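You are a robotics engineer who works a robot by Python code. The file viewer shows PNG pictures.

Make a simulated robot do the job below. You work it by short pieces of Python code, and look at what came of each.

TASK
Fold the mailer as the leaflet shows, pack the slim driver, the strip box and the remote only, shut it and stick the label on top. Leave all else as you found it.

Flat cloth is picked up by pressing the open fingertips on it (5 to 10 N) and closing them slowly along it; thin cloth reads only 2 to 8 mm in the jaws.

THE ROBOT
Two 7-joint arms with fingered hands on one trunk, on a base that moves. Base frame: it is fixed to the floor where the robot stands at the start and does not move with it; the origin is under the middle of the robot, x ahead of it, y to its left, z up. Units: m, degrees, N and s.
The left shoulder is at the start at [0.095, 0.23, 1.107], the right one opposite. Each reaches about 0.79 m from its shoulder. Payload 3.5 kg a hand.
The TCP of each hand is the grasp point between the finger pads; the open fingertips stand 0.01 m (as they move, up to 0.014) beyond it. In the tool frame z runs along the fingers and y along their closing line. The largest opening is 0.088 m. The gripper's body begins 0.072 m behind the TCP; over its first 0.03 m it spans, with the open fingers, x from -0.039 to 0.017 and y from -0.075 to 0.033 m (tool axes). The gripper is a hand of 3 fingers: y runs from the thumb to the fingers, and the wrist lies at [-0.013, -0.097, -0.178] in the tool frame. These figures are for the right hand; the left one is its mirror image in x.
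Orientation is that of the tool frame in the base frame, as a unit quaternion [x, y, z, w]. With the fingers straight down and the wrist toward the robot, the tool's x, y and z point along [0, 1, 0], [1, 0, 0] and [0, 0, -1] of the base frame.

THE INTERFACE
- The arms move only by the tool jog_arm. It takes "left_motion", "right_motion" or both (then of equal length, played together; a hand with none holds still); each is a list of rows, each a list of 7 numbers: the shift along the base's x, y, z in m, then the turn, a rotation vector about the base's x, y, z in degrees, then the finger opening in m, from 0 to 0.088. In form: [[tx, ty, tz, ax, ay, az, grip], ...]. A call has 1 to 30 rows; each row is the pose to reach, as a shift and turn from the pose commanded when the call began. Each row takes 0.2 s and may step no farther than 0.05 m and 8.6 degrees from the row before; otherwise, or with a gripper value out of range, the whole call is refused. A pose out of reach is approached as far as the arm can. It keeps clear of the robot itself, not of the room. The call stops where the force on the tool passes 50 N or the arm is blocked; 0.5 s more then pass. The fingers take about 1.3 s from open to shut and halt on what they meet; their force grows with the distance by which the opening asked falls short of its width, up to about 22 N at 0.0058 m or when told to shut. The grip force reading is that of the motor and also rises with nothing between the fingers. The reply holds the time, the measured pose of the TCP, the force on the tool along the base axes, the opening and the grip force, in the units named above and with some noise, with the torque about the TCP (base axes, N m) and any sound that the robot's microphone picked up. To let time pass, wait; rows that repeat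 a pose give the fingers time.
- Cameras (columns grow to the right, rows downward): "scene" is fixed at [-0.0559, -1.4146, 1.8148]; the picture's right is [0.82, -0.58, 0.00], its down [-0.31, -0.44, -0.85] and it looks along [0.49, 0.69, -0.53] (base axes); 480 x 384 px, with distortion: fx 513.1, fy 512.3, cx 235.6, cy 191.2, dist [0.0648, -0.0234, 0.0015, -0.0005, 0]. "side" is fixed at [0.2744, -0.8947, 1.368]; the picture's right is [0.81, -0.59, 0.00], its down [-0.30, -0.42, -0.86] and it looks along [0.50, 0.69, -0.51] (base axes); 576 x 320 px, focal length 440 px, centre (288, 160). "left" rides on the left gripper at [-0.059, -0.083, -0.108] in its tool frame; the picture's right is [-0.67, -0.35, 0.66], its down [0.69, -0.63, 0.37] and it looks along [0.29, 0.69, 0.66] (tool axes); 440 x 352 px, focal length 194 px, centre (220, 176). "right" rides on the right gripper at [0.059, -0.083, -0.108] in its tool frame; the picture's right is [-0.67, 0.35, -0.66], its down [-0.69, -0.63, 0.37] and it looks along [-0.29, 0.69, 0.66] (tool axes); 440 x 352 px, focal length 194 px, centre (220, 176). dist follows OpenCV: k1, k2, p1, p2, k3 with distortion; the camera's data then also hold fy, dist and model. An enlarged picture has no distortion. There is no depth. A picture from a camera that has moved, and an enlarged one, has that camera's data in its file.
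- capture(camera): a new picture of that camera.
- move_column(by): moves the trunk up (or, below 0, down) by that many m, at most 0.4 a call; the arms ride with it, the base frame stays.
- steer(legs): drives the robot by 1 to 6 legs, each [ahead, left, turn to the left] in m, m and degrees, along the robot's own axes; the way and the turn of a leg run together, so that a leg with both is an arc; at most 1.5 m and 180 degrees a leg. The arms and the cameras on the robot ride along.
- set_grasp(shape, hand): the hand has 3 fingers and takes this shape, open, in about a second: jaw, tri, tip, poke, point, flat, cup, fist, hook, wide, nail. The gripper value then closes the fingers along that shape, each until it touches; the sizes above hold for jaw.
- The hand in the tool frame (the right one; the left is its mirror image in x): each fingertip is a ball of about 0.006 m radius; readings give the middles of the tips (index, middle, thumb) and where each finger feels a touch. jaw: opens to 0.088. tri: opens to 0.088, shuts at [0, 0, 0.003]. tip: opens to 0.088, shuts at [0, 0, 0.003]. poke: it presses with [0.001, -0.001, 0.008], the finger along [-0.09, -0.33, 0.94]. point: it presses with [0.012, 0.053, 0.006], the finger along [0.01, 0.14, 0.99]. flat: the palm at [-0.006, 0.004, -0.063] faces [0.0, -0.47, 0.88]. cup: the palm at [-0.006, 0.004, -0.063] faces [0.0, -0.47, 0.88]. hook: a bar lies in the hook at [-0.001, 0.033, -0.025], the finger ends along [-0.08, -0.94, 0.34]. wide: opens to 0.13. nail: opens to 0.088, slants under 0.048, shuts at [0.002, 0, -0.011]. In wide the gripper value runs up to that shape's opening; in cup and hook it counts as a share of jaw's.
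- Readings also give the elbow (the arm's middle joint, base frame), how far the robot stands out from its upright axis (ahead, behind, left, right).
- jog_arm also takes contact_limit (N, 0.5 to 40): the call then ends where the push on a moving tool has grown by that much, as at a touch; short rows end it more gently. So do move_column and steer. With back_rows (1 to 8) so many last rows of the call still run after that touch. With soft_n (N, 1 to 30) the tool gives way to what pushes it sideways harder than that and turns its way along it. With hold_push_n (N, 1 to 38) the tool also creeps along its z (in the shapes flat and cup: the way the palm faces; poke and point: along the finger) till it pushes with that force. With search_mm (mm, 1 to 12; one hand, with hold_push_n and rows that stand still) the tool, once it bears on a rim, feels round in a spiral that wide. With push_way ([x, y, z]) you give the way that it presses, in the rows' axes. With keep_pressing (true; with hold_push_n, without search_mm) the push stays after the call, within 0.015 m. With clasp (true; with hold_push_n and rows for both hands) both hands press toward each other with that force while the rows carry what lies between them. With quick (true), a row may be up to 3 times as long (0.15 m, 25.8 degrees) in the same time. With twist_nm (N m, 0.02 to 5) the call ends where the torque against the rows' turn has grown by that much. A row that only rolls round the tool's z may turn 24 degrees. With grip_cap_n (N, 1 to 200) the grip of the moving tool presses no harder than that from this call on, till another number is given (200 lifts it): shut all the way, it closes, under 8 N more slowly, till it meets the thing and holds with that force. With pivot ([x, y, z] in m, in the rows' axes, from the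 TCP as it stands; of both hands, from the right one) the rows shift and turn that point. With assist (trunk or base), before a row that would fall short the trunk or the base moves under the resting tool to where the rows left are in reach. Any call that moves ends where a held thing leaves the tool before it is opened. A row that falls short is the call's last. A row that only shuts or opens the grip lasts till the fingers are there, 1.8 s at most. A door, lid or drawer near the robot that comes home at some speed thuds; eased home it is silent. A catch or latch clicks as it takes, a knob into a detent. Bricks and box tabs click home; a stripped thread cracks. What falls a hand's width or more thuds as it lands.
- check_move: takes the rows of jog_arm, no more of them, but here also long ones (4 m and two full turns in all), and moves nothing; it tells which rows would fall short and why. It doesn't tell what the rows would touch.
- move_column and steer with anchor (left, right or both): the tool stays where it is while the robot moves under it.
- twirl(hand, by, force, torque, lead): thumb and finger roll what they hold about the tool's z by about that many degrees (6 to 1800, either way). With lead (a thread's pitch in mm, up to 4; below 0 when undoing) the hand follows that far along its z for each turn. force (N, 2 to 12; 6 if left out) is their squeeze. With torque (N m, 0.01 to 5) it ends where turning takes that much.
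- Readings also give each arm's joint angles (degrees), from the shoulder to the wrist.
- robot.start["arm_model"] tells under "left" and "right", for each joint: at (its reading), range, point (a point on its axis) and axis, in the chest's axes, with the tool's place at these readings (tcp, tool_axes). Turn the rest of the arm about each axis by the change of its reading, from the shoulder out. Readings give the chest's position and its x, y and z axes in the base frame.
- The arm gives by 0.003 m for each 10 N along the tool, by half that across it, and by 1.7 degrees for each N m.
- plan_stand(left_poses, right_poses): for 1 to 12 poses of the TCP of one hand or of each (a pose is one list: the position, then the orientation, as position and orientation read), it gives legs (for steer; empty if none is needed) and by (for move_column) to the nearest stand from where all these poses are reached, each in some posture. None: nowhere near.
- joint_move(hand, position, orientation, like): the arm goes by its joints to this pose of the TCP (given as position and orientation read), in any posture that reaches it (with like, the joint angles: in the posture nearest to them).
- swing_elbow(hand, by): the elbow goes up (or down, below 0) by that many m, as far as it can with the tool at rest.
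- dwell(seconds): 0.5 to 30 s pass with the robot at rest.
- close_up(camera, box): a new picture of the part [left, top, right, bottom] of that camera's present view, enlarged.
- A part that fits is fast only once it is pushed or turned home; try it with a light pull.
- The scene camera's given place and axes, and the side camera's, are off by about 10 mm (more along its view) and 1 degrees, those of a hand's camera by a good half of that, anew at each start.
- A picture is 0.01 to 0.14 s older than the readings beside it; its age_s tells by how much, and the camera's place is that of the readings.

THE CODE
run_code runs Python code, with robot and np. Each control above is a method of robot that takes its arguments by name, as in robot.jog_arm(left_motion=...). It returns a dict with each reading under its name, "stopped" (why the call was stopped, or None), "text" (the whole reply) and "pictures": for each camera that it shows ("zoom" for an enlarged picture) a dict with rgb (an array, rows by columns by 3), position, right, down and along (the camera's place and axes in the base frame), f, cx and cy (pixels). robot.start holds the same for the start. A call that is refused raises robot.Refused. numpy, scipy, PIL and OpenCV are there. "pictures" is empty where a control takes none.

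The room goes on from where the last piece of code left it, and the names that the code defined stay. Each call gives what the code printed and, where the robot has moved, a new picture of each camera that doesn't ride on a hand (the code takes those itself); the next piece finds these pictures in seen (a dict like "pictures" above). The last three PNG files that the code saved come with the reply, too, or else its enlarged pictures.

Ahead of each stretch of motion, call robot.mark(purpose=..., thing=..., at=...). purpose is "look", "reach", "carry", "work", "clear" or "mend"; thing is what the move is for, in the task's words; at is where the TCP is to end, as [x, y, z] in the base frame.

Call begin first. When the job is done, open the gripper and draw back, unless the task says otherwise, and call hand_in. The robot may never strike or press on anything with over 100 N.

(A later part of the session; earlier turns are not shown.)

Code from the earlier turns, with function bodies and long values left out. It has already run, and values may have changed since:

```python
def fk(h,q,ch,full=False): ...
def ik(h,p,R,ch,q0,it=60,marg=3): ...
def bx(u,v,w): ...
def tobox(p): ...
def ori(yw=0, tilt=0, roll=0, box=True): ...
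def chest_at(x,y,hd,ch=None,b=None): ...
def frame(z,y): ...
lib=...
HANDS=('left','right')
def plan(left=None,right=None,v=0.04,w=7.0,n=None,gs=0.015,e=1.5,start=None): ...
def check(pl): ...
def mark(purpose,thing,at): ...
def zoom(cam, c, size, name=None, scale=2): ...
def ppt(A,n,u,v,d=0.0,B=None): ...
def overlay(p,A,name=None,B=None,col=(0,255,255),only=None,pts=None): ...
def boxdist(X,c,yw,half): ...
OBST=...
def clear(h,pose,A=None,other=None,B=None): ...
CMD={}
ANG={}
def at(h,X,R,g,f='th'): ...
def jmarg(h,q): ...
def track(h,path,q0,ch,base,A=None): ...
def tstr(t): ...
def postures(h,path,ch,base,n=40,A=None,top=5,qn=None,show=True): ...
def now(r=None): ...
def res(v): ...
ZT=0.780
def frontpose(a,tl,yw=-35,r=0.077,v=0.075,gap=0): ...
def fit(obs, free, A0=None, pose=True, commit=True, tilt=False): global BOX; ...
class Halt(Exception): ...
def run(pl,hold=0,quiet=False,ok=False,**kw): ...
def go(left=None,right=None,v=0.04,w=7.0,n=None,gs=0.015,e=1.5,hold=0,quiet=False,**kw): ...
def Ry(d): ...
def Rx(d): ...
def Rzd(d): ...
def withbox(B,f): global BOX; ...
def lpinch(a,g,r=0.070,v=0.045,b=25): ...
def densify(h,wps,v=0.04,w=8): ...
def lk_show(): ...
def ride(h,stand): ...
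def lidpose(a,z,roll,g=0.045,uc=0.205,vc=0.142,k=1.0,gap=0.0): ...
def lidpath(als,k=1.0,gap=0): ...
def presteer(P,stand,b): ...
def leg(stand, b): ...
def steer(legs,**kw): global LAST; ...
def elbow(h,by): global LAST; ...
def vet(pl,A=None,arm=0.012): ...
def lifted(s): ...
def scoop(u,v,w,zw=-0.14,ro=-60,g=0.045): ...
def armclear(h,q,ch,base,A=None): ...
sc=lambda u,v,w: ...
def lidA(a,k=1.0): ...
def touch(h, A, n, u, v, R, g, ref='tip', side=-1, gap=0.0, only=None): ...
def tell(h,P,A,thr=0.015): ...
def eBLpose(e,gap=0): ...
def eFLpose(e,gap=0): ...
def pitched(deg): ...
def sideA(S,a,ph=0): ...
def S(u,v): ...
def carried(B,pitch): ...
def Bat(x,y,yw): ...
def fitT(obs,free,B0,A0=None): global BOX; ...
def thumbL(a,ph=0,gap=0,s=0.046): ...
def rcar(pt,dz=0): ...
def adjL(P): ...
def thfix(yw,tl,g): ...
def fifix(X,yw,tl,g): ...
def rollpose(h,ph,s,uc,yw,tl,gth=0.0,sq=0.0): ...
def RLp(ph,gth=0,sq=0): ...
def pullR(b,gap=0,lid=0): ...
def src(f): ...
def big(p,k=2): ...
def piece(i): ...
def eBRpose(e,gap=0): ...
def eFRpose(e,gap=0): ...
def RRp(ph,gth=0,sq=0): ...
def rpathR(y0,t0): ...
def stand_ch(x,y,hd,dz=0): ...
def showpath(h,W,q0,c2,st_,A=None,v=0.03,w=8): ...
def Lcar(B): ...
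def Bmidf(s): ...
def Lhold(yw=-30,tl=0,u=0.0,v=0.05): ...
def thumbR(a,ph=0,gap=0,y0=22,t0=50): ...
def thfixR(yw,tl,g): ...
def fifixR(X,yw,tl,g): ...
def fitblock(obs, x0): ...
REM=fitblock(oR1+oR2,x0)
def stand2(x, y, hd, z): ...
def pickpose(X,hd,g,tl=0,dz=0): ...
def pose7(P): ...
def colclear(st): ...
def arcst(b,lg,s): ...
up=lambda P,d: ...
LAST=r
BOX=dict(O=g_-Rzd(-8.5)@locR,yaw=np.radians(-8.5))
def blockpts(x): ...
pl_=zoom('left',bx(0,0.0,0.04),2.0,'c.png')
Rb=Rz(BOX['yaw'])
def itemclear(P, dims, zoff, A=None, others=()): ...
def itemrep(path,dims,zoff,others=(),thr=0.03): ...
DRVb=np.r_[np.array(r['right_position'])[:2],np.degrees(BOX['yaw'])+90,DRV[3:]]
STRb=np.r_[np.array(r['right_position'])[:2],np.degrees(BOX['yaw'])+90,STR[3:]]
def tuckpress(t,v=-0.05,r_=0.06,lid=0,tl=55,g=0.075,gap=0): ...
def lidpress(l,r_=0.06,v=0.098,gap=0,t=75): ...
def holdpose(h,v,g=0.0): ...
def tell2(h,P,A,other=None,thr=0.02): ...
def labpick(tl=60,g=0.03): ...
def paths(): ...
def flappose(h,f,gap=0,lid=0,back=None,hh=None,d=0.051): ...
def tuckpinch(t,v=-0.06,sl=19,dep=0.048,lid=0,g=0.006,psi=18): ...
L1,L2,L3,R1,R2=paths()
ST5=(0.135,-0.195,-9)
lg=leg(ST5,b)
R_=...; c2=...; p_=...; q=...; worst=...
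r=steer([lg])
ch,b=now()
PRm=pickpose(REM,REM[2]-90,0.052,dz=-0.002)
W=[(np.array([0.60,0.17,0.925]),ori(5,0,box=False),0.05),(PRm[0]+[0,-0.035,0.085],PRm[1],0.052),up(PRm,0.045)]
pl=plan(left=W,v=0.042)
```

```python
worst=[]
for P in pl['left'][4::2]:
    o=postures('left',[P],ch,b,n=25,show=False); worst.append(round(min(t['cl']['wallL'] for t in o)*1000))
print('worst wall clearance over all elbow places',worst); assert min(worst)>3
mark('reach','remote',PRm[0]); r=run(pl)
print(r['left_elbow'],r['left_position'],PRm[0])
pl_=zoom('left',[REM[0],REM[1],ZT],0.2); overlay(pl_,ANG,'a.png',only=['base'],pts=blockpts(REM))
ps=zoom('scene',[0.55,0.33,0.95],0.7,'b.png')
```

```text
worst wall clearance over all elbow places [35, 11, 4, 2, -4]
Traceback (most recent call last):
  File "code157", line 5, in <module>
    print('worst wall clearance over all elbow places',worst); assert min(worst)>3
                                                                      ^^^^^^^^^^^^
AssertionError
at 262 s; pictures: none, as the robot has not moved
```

```python
full=pl['left']+[PRm]; t=track('left',full,LAST['left_joint angles'],ch,b)
for i in (4,7,9,11,len(full)-1):
    q=t['Q'][i]; out=[]
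    for dq in (0,12):
        q2=q.copy(); q2[2]+=dq; q2[0]-=dq*0.7; q2,_,_=ik('left',full[i][0],full[i][1],ch,q2); E=fk('left',q2,ch,True)[2][3]; out.append((E.round(2).tolist(),round((boxdist(E[None],*OBST['wallL'])[0]-0.062)*1000)))
    print(i,out)
mark('reach','remote',PRm[0]); r=run(pl)
print(r['left_elbow'],r['left_position'],PRm[0],round((boxdist(np.array([r['left_elbow']]),*OBST['wallL'])[0]-0.062)*1000))
pl_=zoom('left',[REM[0],REM[1],ZT],0.2); overlay(pl_,ANG,'a.png',only=['base'],pts=blockpts(REM))
ps=zoom('scene',[0.55,0.33,0.95],0.7,'b.png')
```

```text
4 [([0.34, 0.31, 1.23], 54), ([0.34, 0.31, 1.22], 52)]
7 [([0.28, 0.31, 1.25], 38), ([0.28, 0.31, 1.26], 41)]
9 [([0.27, 0.31, 1.25], 37), ([0.28, 0.31, 1.26], 41)]
11 [([0.3, 0.32, 1.23], 39), ([0.3, 0.31, 1.23], 40)]
13 [([0.32, 0.32, 1.19], 37), ([0.32, 0.32, 1.19], 36)]
t=265.9 stopped=None
 L box=[-0.2095  0.6189  0.0566] err=[ 0.4 -2.5  2.1] ang=0.3 F=[-0.3 -0.5  0.4] M=[0.03, 0.02, 0.01] w=0.0506 gf=0.0 q=[56, 112, -99, 95, 73, -7, 52]
 R box=[-0.1337 -0.2296  0.1349] err=[0.9 0.7 0.2] ang=0.1 F=[0.6 0.1 0.1] M=[0.02, 0.02, -0.01] w=0.0392 gf=0.0 q=[105, 73, -110, 137, 68, -82, 134]
 | left joints allow a turn about the tool's z of: [0.0, 0.0] | stops so far: 1
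[0.3046, 0.313, 1.2254] [0.5956, 0.3866, 0.8366] [0.5952 0.3891 0.7895] 42
at 266 s; pictures: scene, side, a.png, b.png
```

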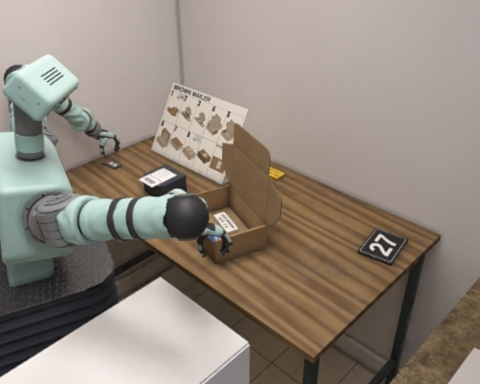

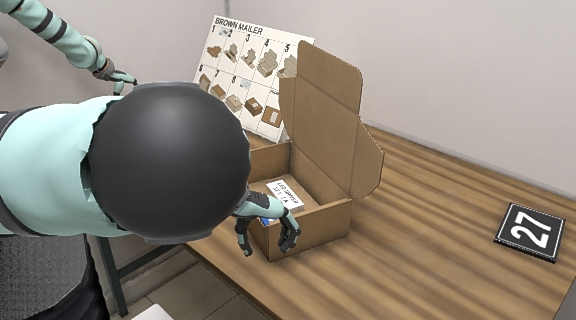

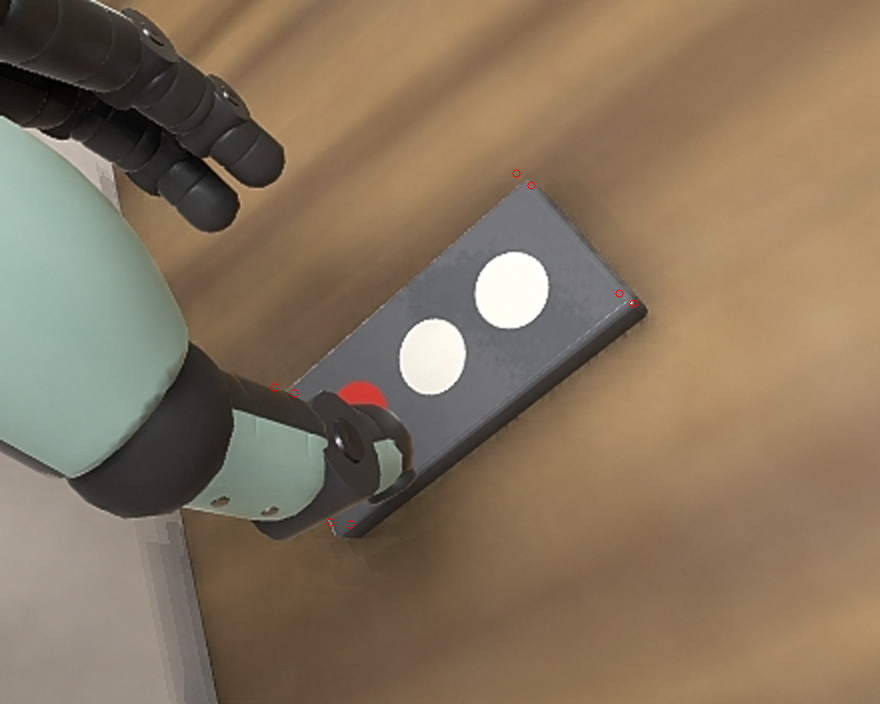

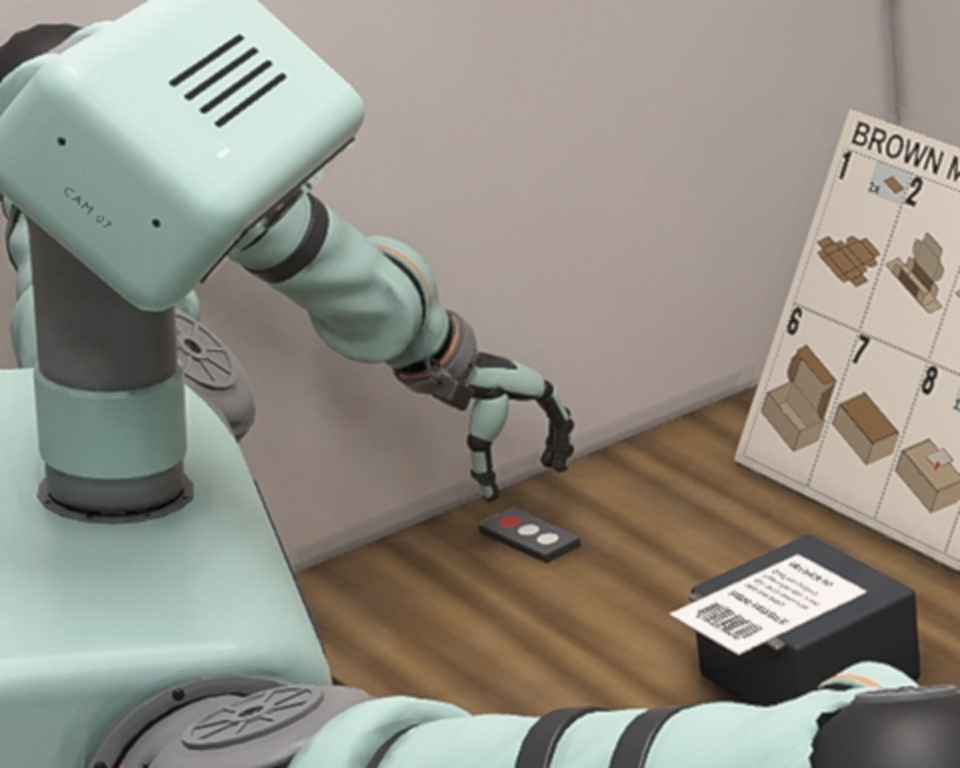

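```python
Pp=(np.array([REM[0],REM[1],ZT+0.0075])+Rzd(REM[2]-90)@[-0.002,0.001,0],PRm[1],0.05)
r=go(left=[Pp],v=0.016)
print(r['left_position'])
r=go(left=[(Pp[0],Pp[1],0.022)],n=1,grip_cap_n=10); zo=r['left_position'][2]-ZT; print(zo,r['left_elbow'])
pl_=zoom('left',[REM[0],REM[1],ZT],0.2,'a.png')
ps=zoom('side',[REM[0],REM[1],ZT+0.02],0.22,'b.png')
```

```text
t=267.3 stopped=None
 L box=[-0.2114  0.6208  0.0102] err=[ 1.  -0.7  2.7] ang=0.4 F=[-0.1  0.2  2.1] M=[0.01, -0.06, -0.02] w=0.0502 gf=0.1 q=[46, 109, -93, 92, 25, -4, 100]
 R box=[-0.134  -0.2298  0.1353] err=[0.6 0.5 0.6] ang=0.1 F=[ 0.2 -0.5 -0.3] M=[-0.01, -0.01, -0.02] w=0.0392 gf=0.0 q=[112, 74, -112, 139, 71, -81, 134]
 | left_touch: [-, [0.008, 0.0305, 0.0092], -] | left joints allow a turn about the tool's z of: [90.0, -140.0] | stops so far: 1
[0.594, 0.3888, 0.7902]
t=268.6 stopped=None
 L box=[-0.2093  0.6216  0.0097] err=[ 3.3 -0.2  2.2] ang=0.3 F=[0.4 1.5 3.3] M=[0.04, -0.07, 0.01] w=0.0317 gf=9.6 q=[44, 109, -90, 92, 21, -4, 104]
 R box=[-0.1339 -0.2299  0.135 ] err=[0.7 0.4 0.3] ang=0.1 F=[-0.5  0.   0. ] M=[-0.01, 0.04, 0.0] w=0.0392 gf=0.1 q=[112, 74, -112, 139, 71, -81, 134]
 | left_mean force: [0.34, 0.41, 2.38] | left_touch: [[-0.0062, 0.0193, 0.0055], [0.0089, 0.0177, 0.0022], [0.0004, -0.0183, 0.0017]] | right_mean force: [-0.17, 0.01, -0.02] | left joints allow a turn about the tool's z of: [100.0, -110.0] | stops so far: 1
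0.009699999999999931 [0.3248, 0.3172, 1.1918]
at 269 s; pictures: scene, side, a.png, b.png
```

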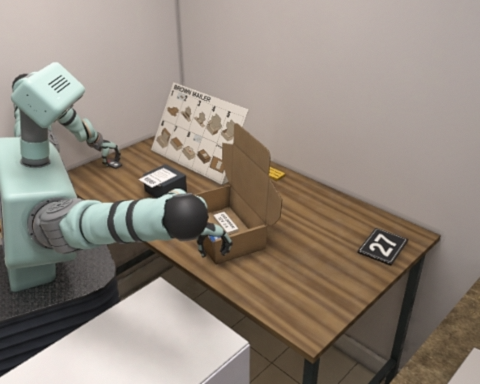

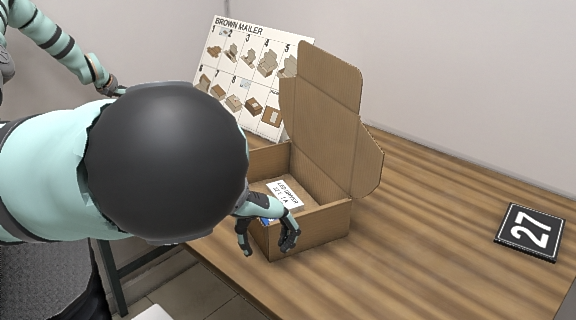

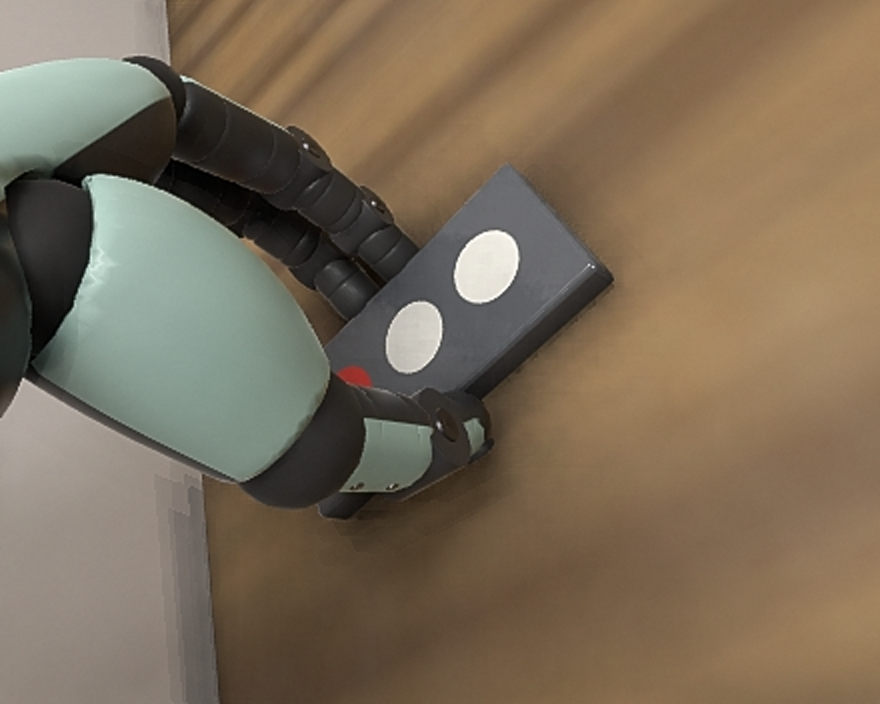

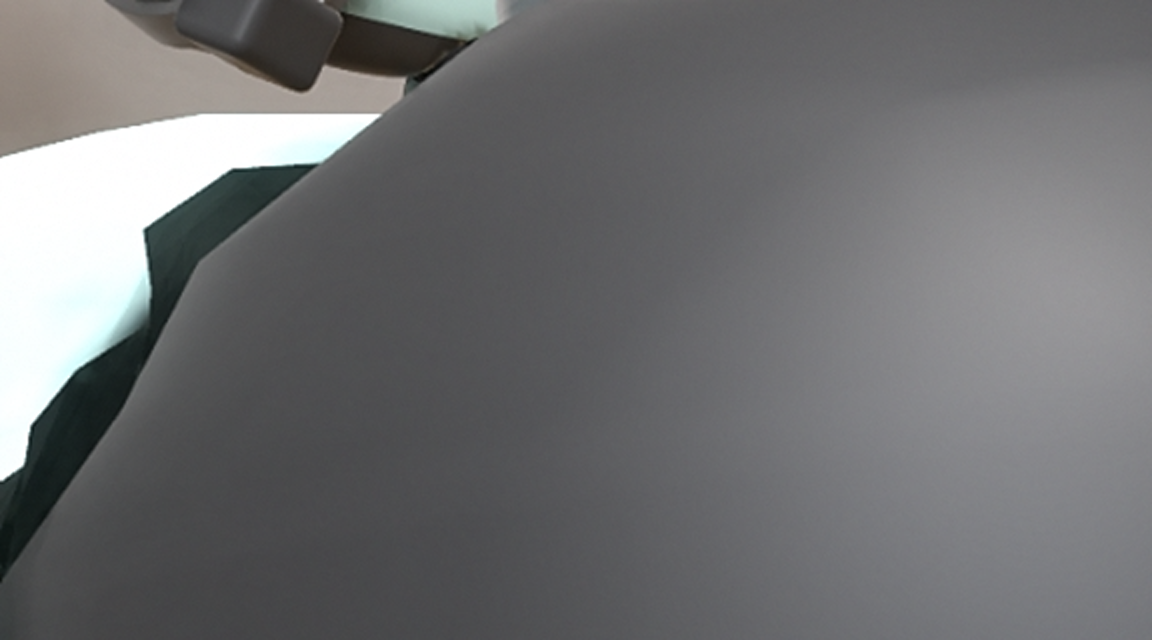

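```python
c0=CMD['left']; g=0.022
mark('carry','remote',bx(-0.036,0.047,0.013))
r=go(left=[(c0[0]+[0,-0.002,0.03],c0[1],g)],n=4,e=1.2)
print(r['left_fingertips'],r['chest position'])
pl_=zoom('left',np.array(r['left_position'])-[0,0,0.008],0.2,'a.png')
ps=zoom('scene',[REM[0],REM[1],ZT+0.03],0.22,'b.png')
```

```text
t=270.6 stopped=None
 L box=[-0.2118  0.6185  0.0371] err=[ 0.3 -0.9 -0.4] ang=0.1 F=[-0.2  0.6 -0.5] M=[-0.01, -0.01, -0.01] w=0.0309 gf=9.5 q=[40, 113, -84, 96, 59, -4, 67]
 R box=[-0.1338 -0.2297  0.135 ] err=[0.8 0.6 0.3] ang=0.1 F=[ 0.3  1.3 -0.5] M=[0.01, -0.02, 0.0] w=0.0392 gf=0.1 q=[112, 74, -112, 139, 71, -81, 134]
 | left_touch: [[-0.0048, 0.0186, 0.003], [0.0089, 0.0173, 0.0026], [0.0002, -0.0184, 0.0029]] | left joints allow a turn about the tool's z of: [0.0, 0.0] | stops so far: 1
[[-0.005, 0.0211, 0.0033], [0.0086, 0.0223, 0.0031], [-0.0004, -0.0219, 0.0017]] [0.1598, -0.1961, 1.1231]
at 271 s; pictures: scene, side, a.png, b.png
```

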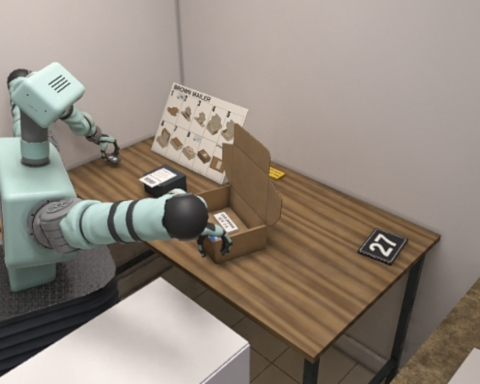

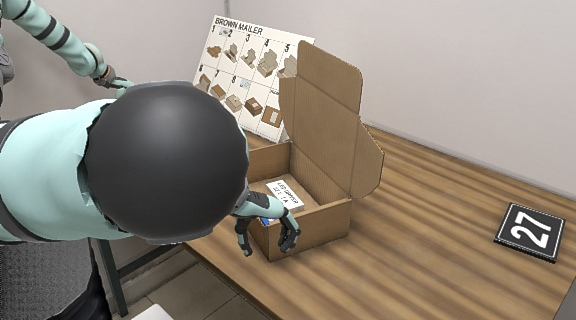

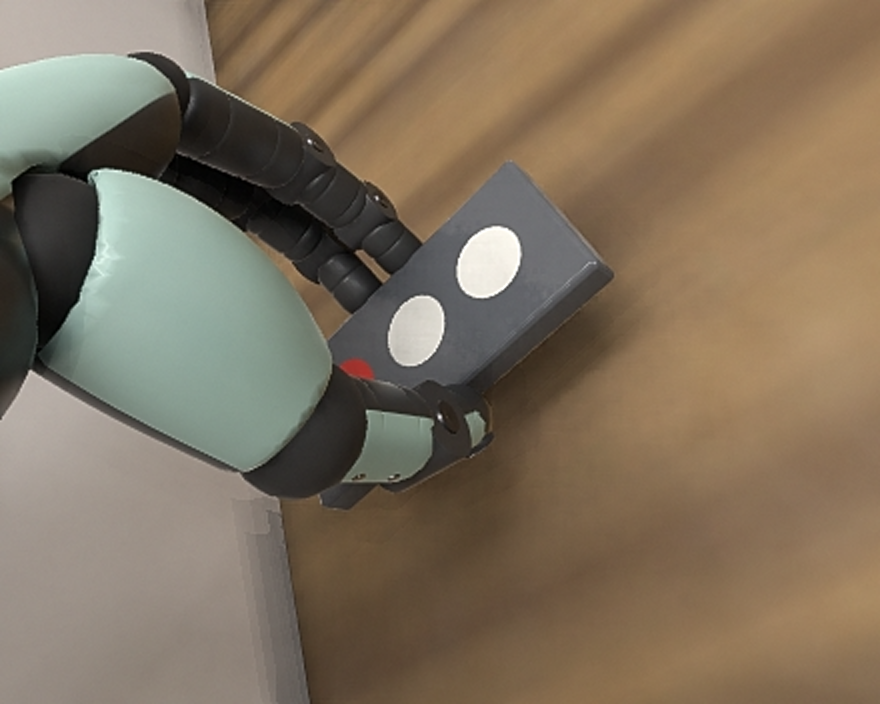

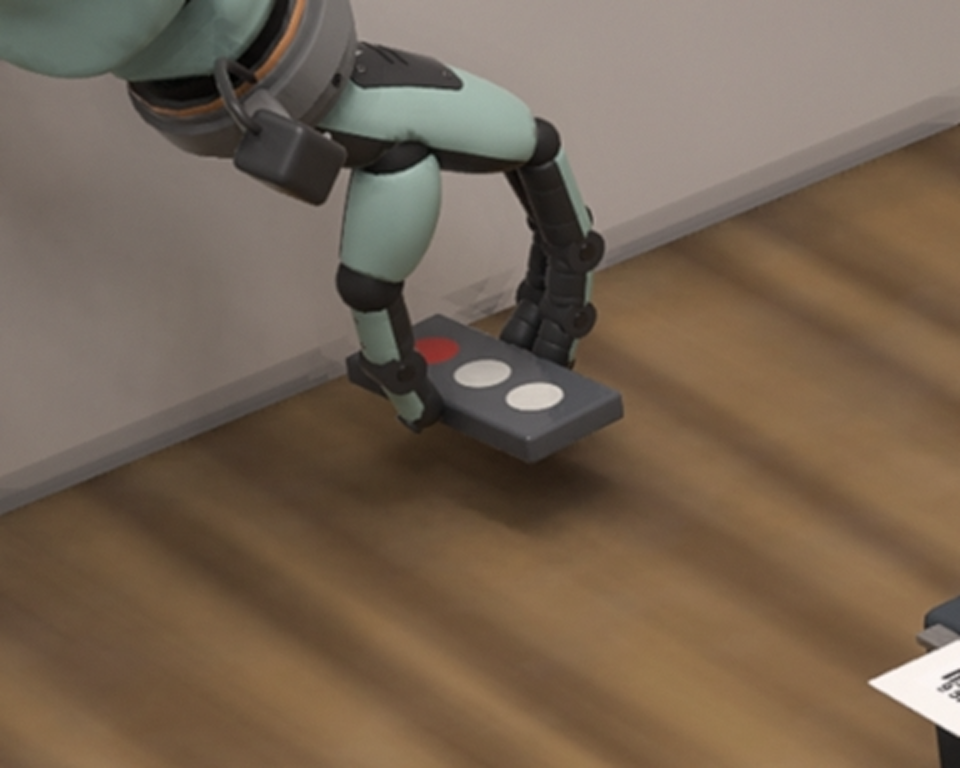

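```python
c0=CMD['left']; PlR=(bx(-0.037,0.047,0.0128),ori(0,0),g)
W=[(c0[0]+[0.005,-0.06,0.06],ori(14,0,box=False),g),(np.array([0.615,0.16,0.915]),ori(6,0,box=False),g),(np.array([0.645,-0.06,0.918]),ori(-4,0,box=False),g),(bx(-0.037,0.07,0.118),ori(0,0),g),(bx(-0.037,0.047,0.06),ori(0,0),g),PlR]
pl=plan(left=W,v=0.036); vet(pl); itemrep(pl['left'],REM[3:],0.0097,others=[DRVb,STRb],thr=0.05)
r=run(pl,hold=1); print(r['left_elbow'],r['chest position'])
pl_=zoom('left',bx(0,0,0),2.0); overlay(pl_,ANG,'a.png')
ps=zoom('scene',bx(0,0,0.05),0.4,'b.png')
```

```text
left 21 rows: table 4mm(mi,row20), base 1mm(mi,row20), front 12mm(palm,row20)
left err 0.000 jm 10 jump 9 wallL 29 mailer 13 q0 [40, 115, -81, 99, 64, -8, 64] qN [68, 40, -71, 101, 57, -91, 108]
every row is in reach
item: {'base': (0, 20), 'front': (31, 20), 'eFL': (26, 16), 'eBL': (45, 17), 'oL': (25, 16), 'sL': (23, 16), 'iL': (23, 16), 'label': (48, 7), 'item0': (24, 20), 'item1': (19, 20)}
t=275.8 stopped=None
 L box=[-0.0356  0.0452  0.0143] err=[ 1.1 -2.   1.5] ang=0.4 F=[-0.1  0.2 -0.5] M=[0.0, -0.02, -0.04] w=0.0307 gf=10.5 q=[68, 40, -72, 103, 57, -91, 110]
 R box=[-0.1338 -0.2307  0.1347] err=[ 0.6 -0.4  0. ] ang=0.1 F=[-1.  -1.  -1.6] M=[0.01, -0.02, -0.04] w=0.0392 gf=0.1 q=[112, 74, -112, 139, 70, -81, 134]
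 | left_touch: [[-0.0046, 0.0187, 0.0035], [0.0092, 0.0178, 0.0033], [-0.0005, -0.017, 0.0033]] | left joints allow a turn about the tool's z of: [170.0, -50.0] | stops so far: 1
[0.5267, 0.0989, 1.0157] [0.1632, -0.1984, 1.1239]
at 276 s; pictures: scene, side, a.png, b.png
```

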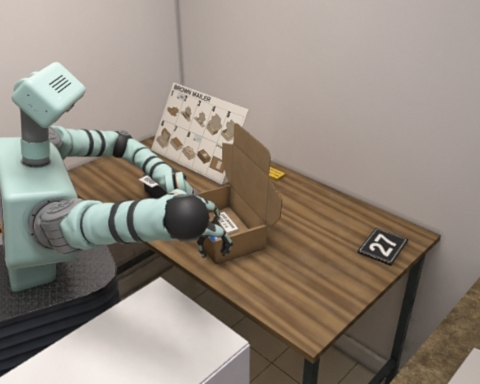

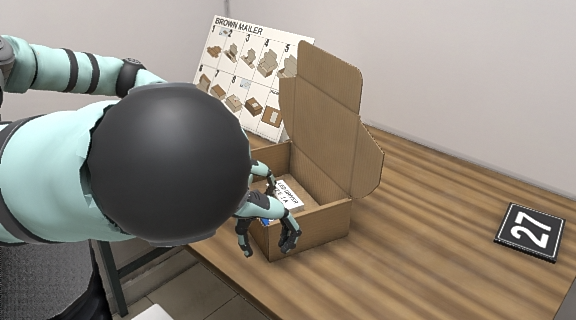

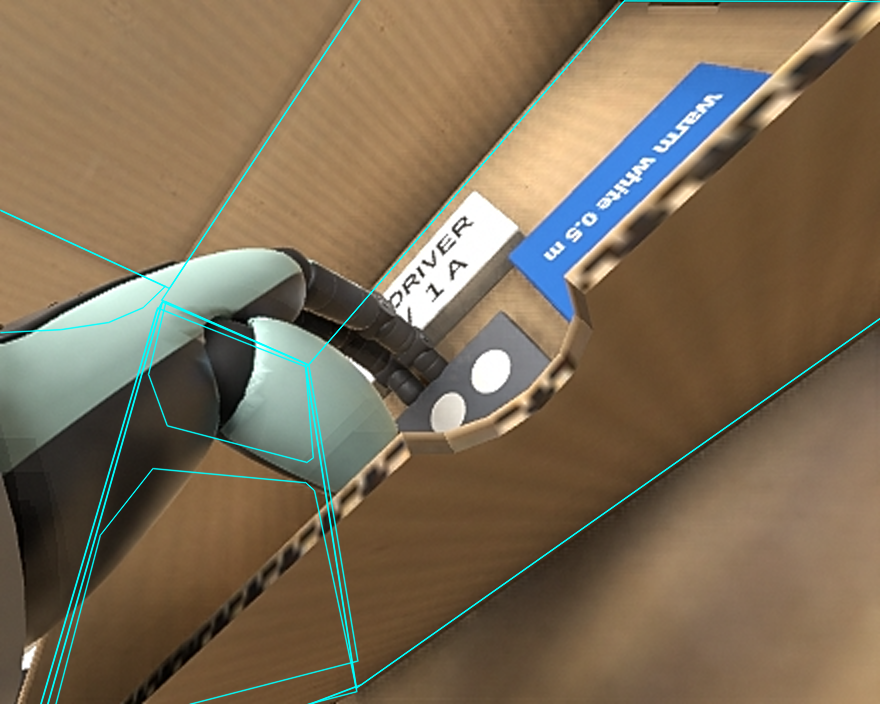

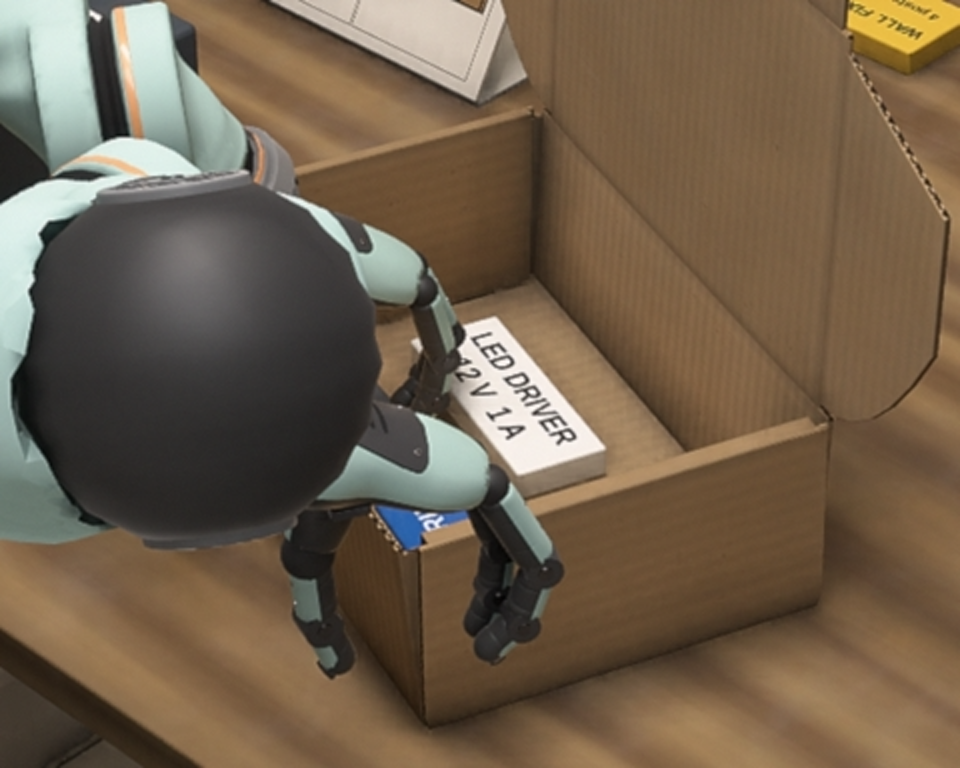

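```python
c0=CMD['left']; pr_=c0[0]+[0,0,-0.0015]
r=go(left=[(pr_,c0[1],0.022),(pr_,c0[1],0.045)],n=2,e=1.0)
F0,_=flappose('left',0,gap=0.006)
Wl=[(pr_+[0,0,0.04],c0[1],0.045),(bx(-0.035,0.06,0.125),ori(-3,2),0.045),(bx(0.0,0.19,0.17),frame([0,-0.45,-0.89],[1,0,0]),0.05),(F0[0]-F0[1][:,2]*0.075+Rb@[-0.008,0,0],F0[1],0.05),(F0[0]-F0[1][:,2]*0.03,F0[1],0.05),F0]
HR=holdpose('right',0.033,0.028)
Wr=[(bx(-0.115,-0.12,0.14),ori(-5,2),0.035),(HR[0]+Rb@[-0.003,-0.005,0.055],HR[1],0.03),HR]
pll=plan(left=Wl,v=0.035); n=len(pll['left']); plr=plan(right=Wr,n=n-5)
pl={'left':pll['left'],'right':[tuple(CMD['right'])]*5+plr['right']}
vet(pl)
for f in (0,45,90,130): P,A=flappose('left',f); tell2('left',P,A,(HR[0],HR[1],0.0))
print(check({'left':pl['left']+[flappose('left',f)[0] for f in (20,45,70,90,110,130)]})[:300])
```

```text
t=277.1 stopped=None
 L box=[-0.0367  0.0449  0.0134] err=[-0.1 -2.1  2.1] ang=0.4 F=[0.  0.4 0. ] M=[0.01, 0.01, 0.0] w=0.0462 gf=0.0 q=[68, 40, -72, 103, 57, -91, 110]
 R box=[-0.1339 -0.2308  0.1348] err=[ 0.5 -0.4  0.1] ang=0.1 F=[-1.   0.4  0.9] M=[0.02, 0.01, 0.0] w=0.0392 gf=0.1 q=[112, 74, -112, 139, 70, -81, 134]
 | left joints allow a turn about the tool's z of: [170.0, -50.0] | stops so far: 1
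left 14 rows: dL 6mm(ix,row13)
Traceback (most recent call last):
  File "code162", line 10, in <module>
    vet(pl)
    ~~~^^^^
  File "code45", line 7, in vet
    report(pl,A if A is not None else ANG); ch,b=now(); ok=True
    ~~~~~~^^^^^^^^^^^^^^^^^^^^^^^^^^^^^^^^
IndexError: list index out of range
at 277 s; pictures: scene, side
```

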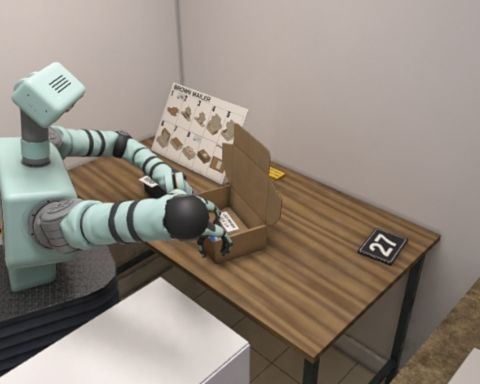

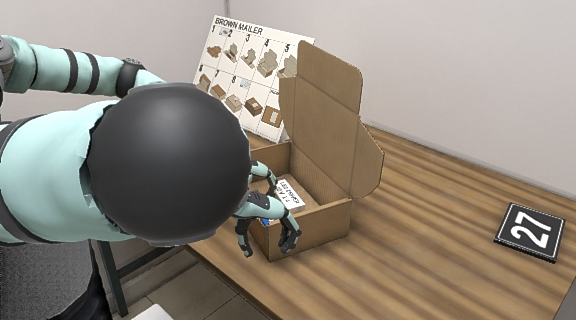

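```python
def both(L,R,dl=0,dr=0):
    L=[tuple(CMD['left'])]*dl+list(L); R=[tuple(CMD['right'])]*dr+list(R); n=max(len(L),len(R))
    return {'left':L+[L[-1]]*(n-len(L)),'right':R+[R[-1]]*(n-len(R))}
pll=plan(left=Wl,v=0.033); plr=plan(right=Wr,v=0.038); print(len(pll['left']),len(plr['right']))
pl=both(pll['left'],plr['right'],0,max(0,len(pll['left'])-len(plr['right'])))
vet(pl)
for f in (0,45,90,130): P,A=flappose('left',f); tell2('left',P,A,(HR[0],HR[1],0.0))
print(check({'left':pl['left']+[flappose('left',f)[0] for f in (20,45,70,90,110,130)]})[:300])
```

```text
15 10
left 15 rows: dL 6mm(ix,row14)
right 15 rows: 
left err 0.000 jm 29 jump 13 mailer 29 q0 [69, 41, -71, 104, 60, -93, 110] qN [55, 56, -40, 75, 118, -44, 34]
right err 0.000 jm 5 jump 8  q0 [112, 74, -112, 139, 70, -81, 134] qN [109, 20, -105, 101, 76, -85, 143]
every row is in reach
   [0.074 0.174 0.139] {'dL': (0, 'ix')}
   [0.036 0.164 0.142] {'dL': (0, 'ix')}
   [0.014 0.13  0.149] {'dL': (0, 'ix')}
   [0.019 0.091 0.146] {'dL': (0, 'ix'), 'other': (42, 'cam')}
every row is in reach
left fingertips at the last pose, as now bent (base frame): [[0.765, -0.175, 0.934], [0.768, -0.163, 0.925], [0.708, -0.174, 0.917]]
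at 277 s; pictures: scene, side
```

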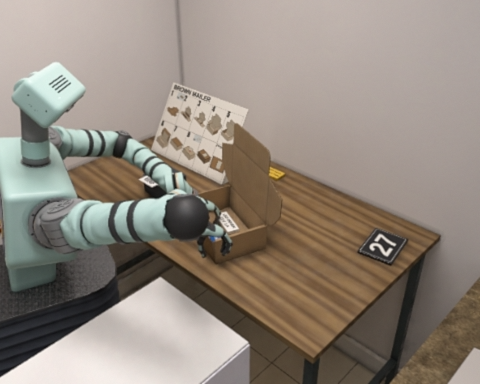

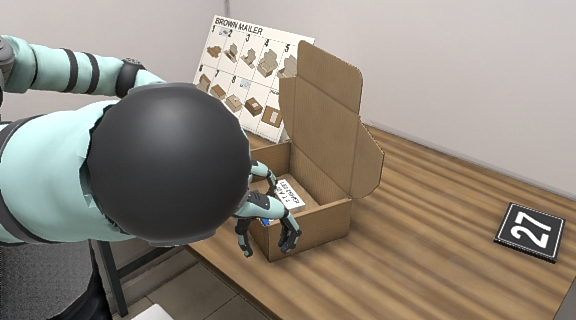

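```python
p=zoom('side',bx(0.07,-0.02,0.19),0.75); overlay(p,ANG,'a.png',only=['lid','dL','dR','tuck','oR','back'])
ps=zoom('scene',bx(0.07,-0.02,0.19),0.55); overlay(ps,ANG,'b.png',only=['lid','dL','dR','tuck','oR','back'])
```

```text
Traceback (most recent call last):
  File "code164", line 2, in <module>
    p=zoom('side',bx(0.07,-0.02,0.19),0.75); overlay(p,ANG,'a.png',only=['lid','dL','dR','tuck','oR','back'])
TypeError: tuple indices must be integers or slices, not str
at 277 s; pictures: none, as the robot has not moved
```

```python
FL0=F0
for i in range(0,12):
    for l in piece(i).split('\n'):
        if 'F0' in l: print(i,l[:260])
print([l for l in lib.split('\n') if 'F0' in l])
```

```text
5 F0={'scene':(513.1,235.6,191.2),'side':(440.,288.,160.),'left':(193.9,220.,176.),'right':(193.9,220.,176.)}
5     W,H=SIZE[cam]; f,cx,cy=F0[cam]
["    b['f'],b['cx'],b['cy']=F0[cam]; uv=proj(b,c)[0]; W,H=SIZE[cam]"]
at 277 s; pictures: none, as the robot has not moved
```

```python
F0={'scene':(513.1,235.6,191.2),'side':(440.,288.,160.),'left':(193.9,220.,176.),'right':(193.9,220.,176.)}
p=zoom('side',bx(0.07,-0.02,0.19),0.75); overlay(p,ANG,'a.png',only=['lid','dL','dR','tuck','oR','back'])
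ps=zoom('scene',bx(0.07,-0.02,0.19),0.55); overlay(ps,ANG,'b.png',only=['lid','dL','dR','tuck','oR','back'])
```

```text
at 277 s; pictures: a.png, b.png
```

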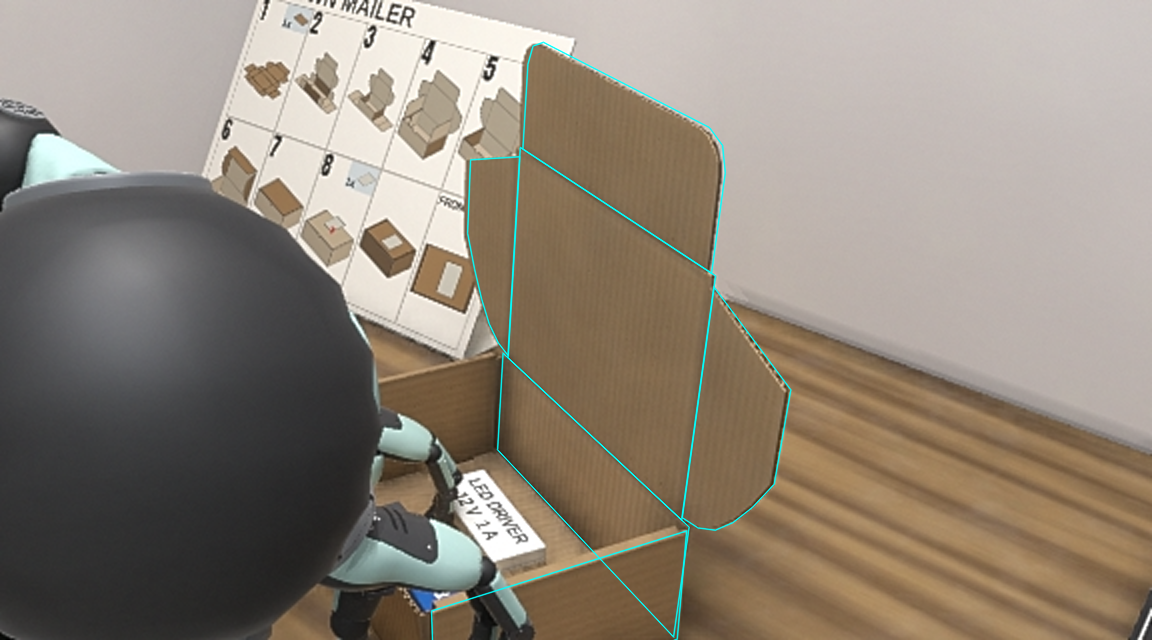

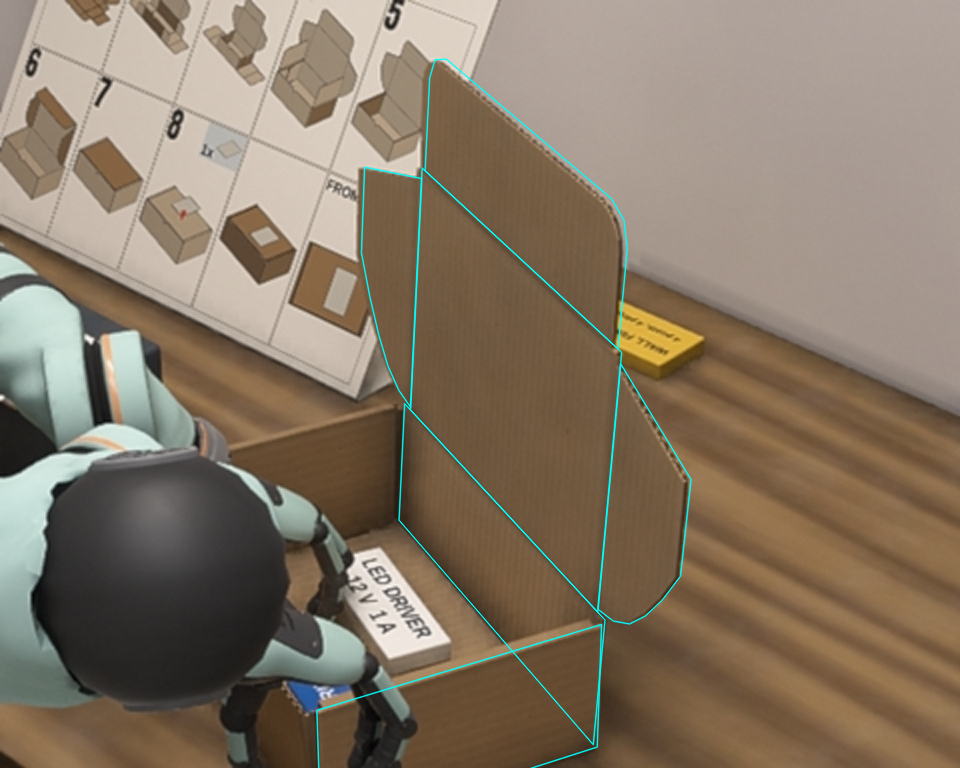

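```python
mark('reach','mailer left dust flap',FL0[0]); r=run(pl)
print(r['left_elbow'],r['right_elbow'],r['chest position'])
pl_=zoom('left',bx(0,0,0),2.0); overlay(pl_,ANG,'a.png')
pr=zoom('right',bx(0,0,0),2.0); overlay(pr,ANG,'b.png')
ps=zoom('scene',bx(0.0,0.05,0.12),0.55); overlay(ps,ANG,'c.png',only=['lid','dL','front'])
```

```text
t=281.3 stopped=None
 L box=[0.0816 0.1757 0.1408] err=[1.4 1.1 1.9] ang=0.4 F=[-0.2  0.1 -0.3] M=[0.02, 0.01, -0.03] w=0.0493 gf=0.0 q=[54, 56, -38, 76, 118, -45, 35]
 R box=[-0.092   0.0309  0.0721] err=[ 0.2 -2.2  2.8] ang=0.3 F=[0.4 0.2 0.3] M=[0.01, -0.02, -0.06] w=0.0296 gf=0.1 q=[110, 22, -104, 103, 77, -85, 143]
 | left joints allow a turn about the tool's z of: [60.0, -100.0] | right joints allow a turn about the tool's z of: [40.0, -70.0] | stops so far: 1
[0.4835, 0.1963, 1.0164] [0.4859, -0.4517, 1.1761] [0.1642, -0.1953, 1.1208]
at 281 s; pictures: scene, side, a.png, b.png, c.png
```

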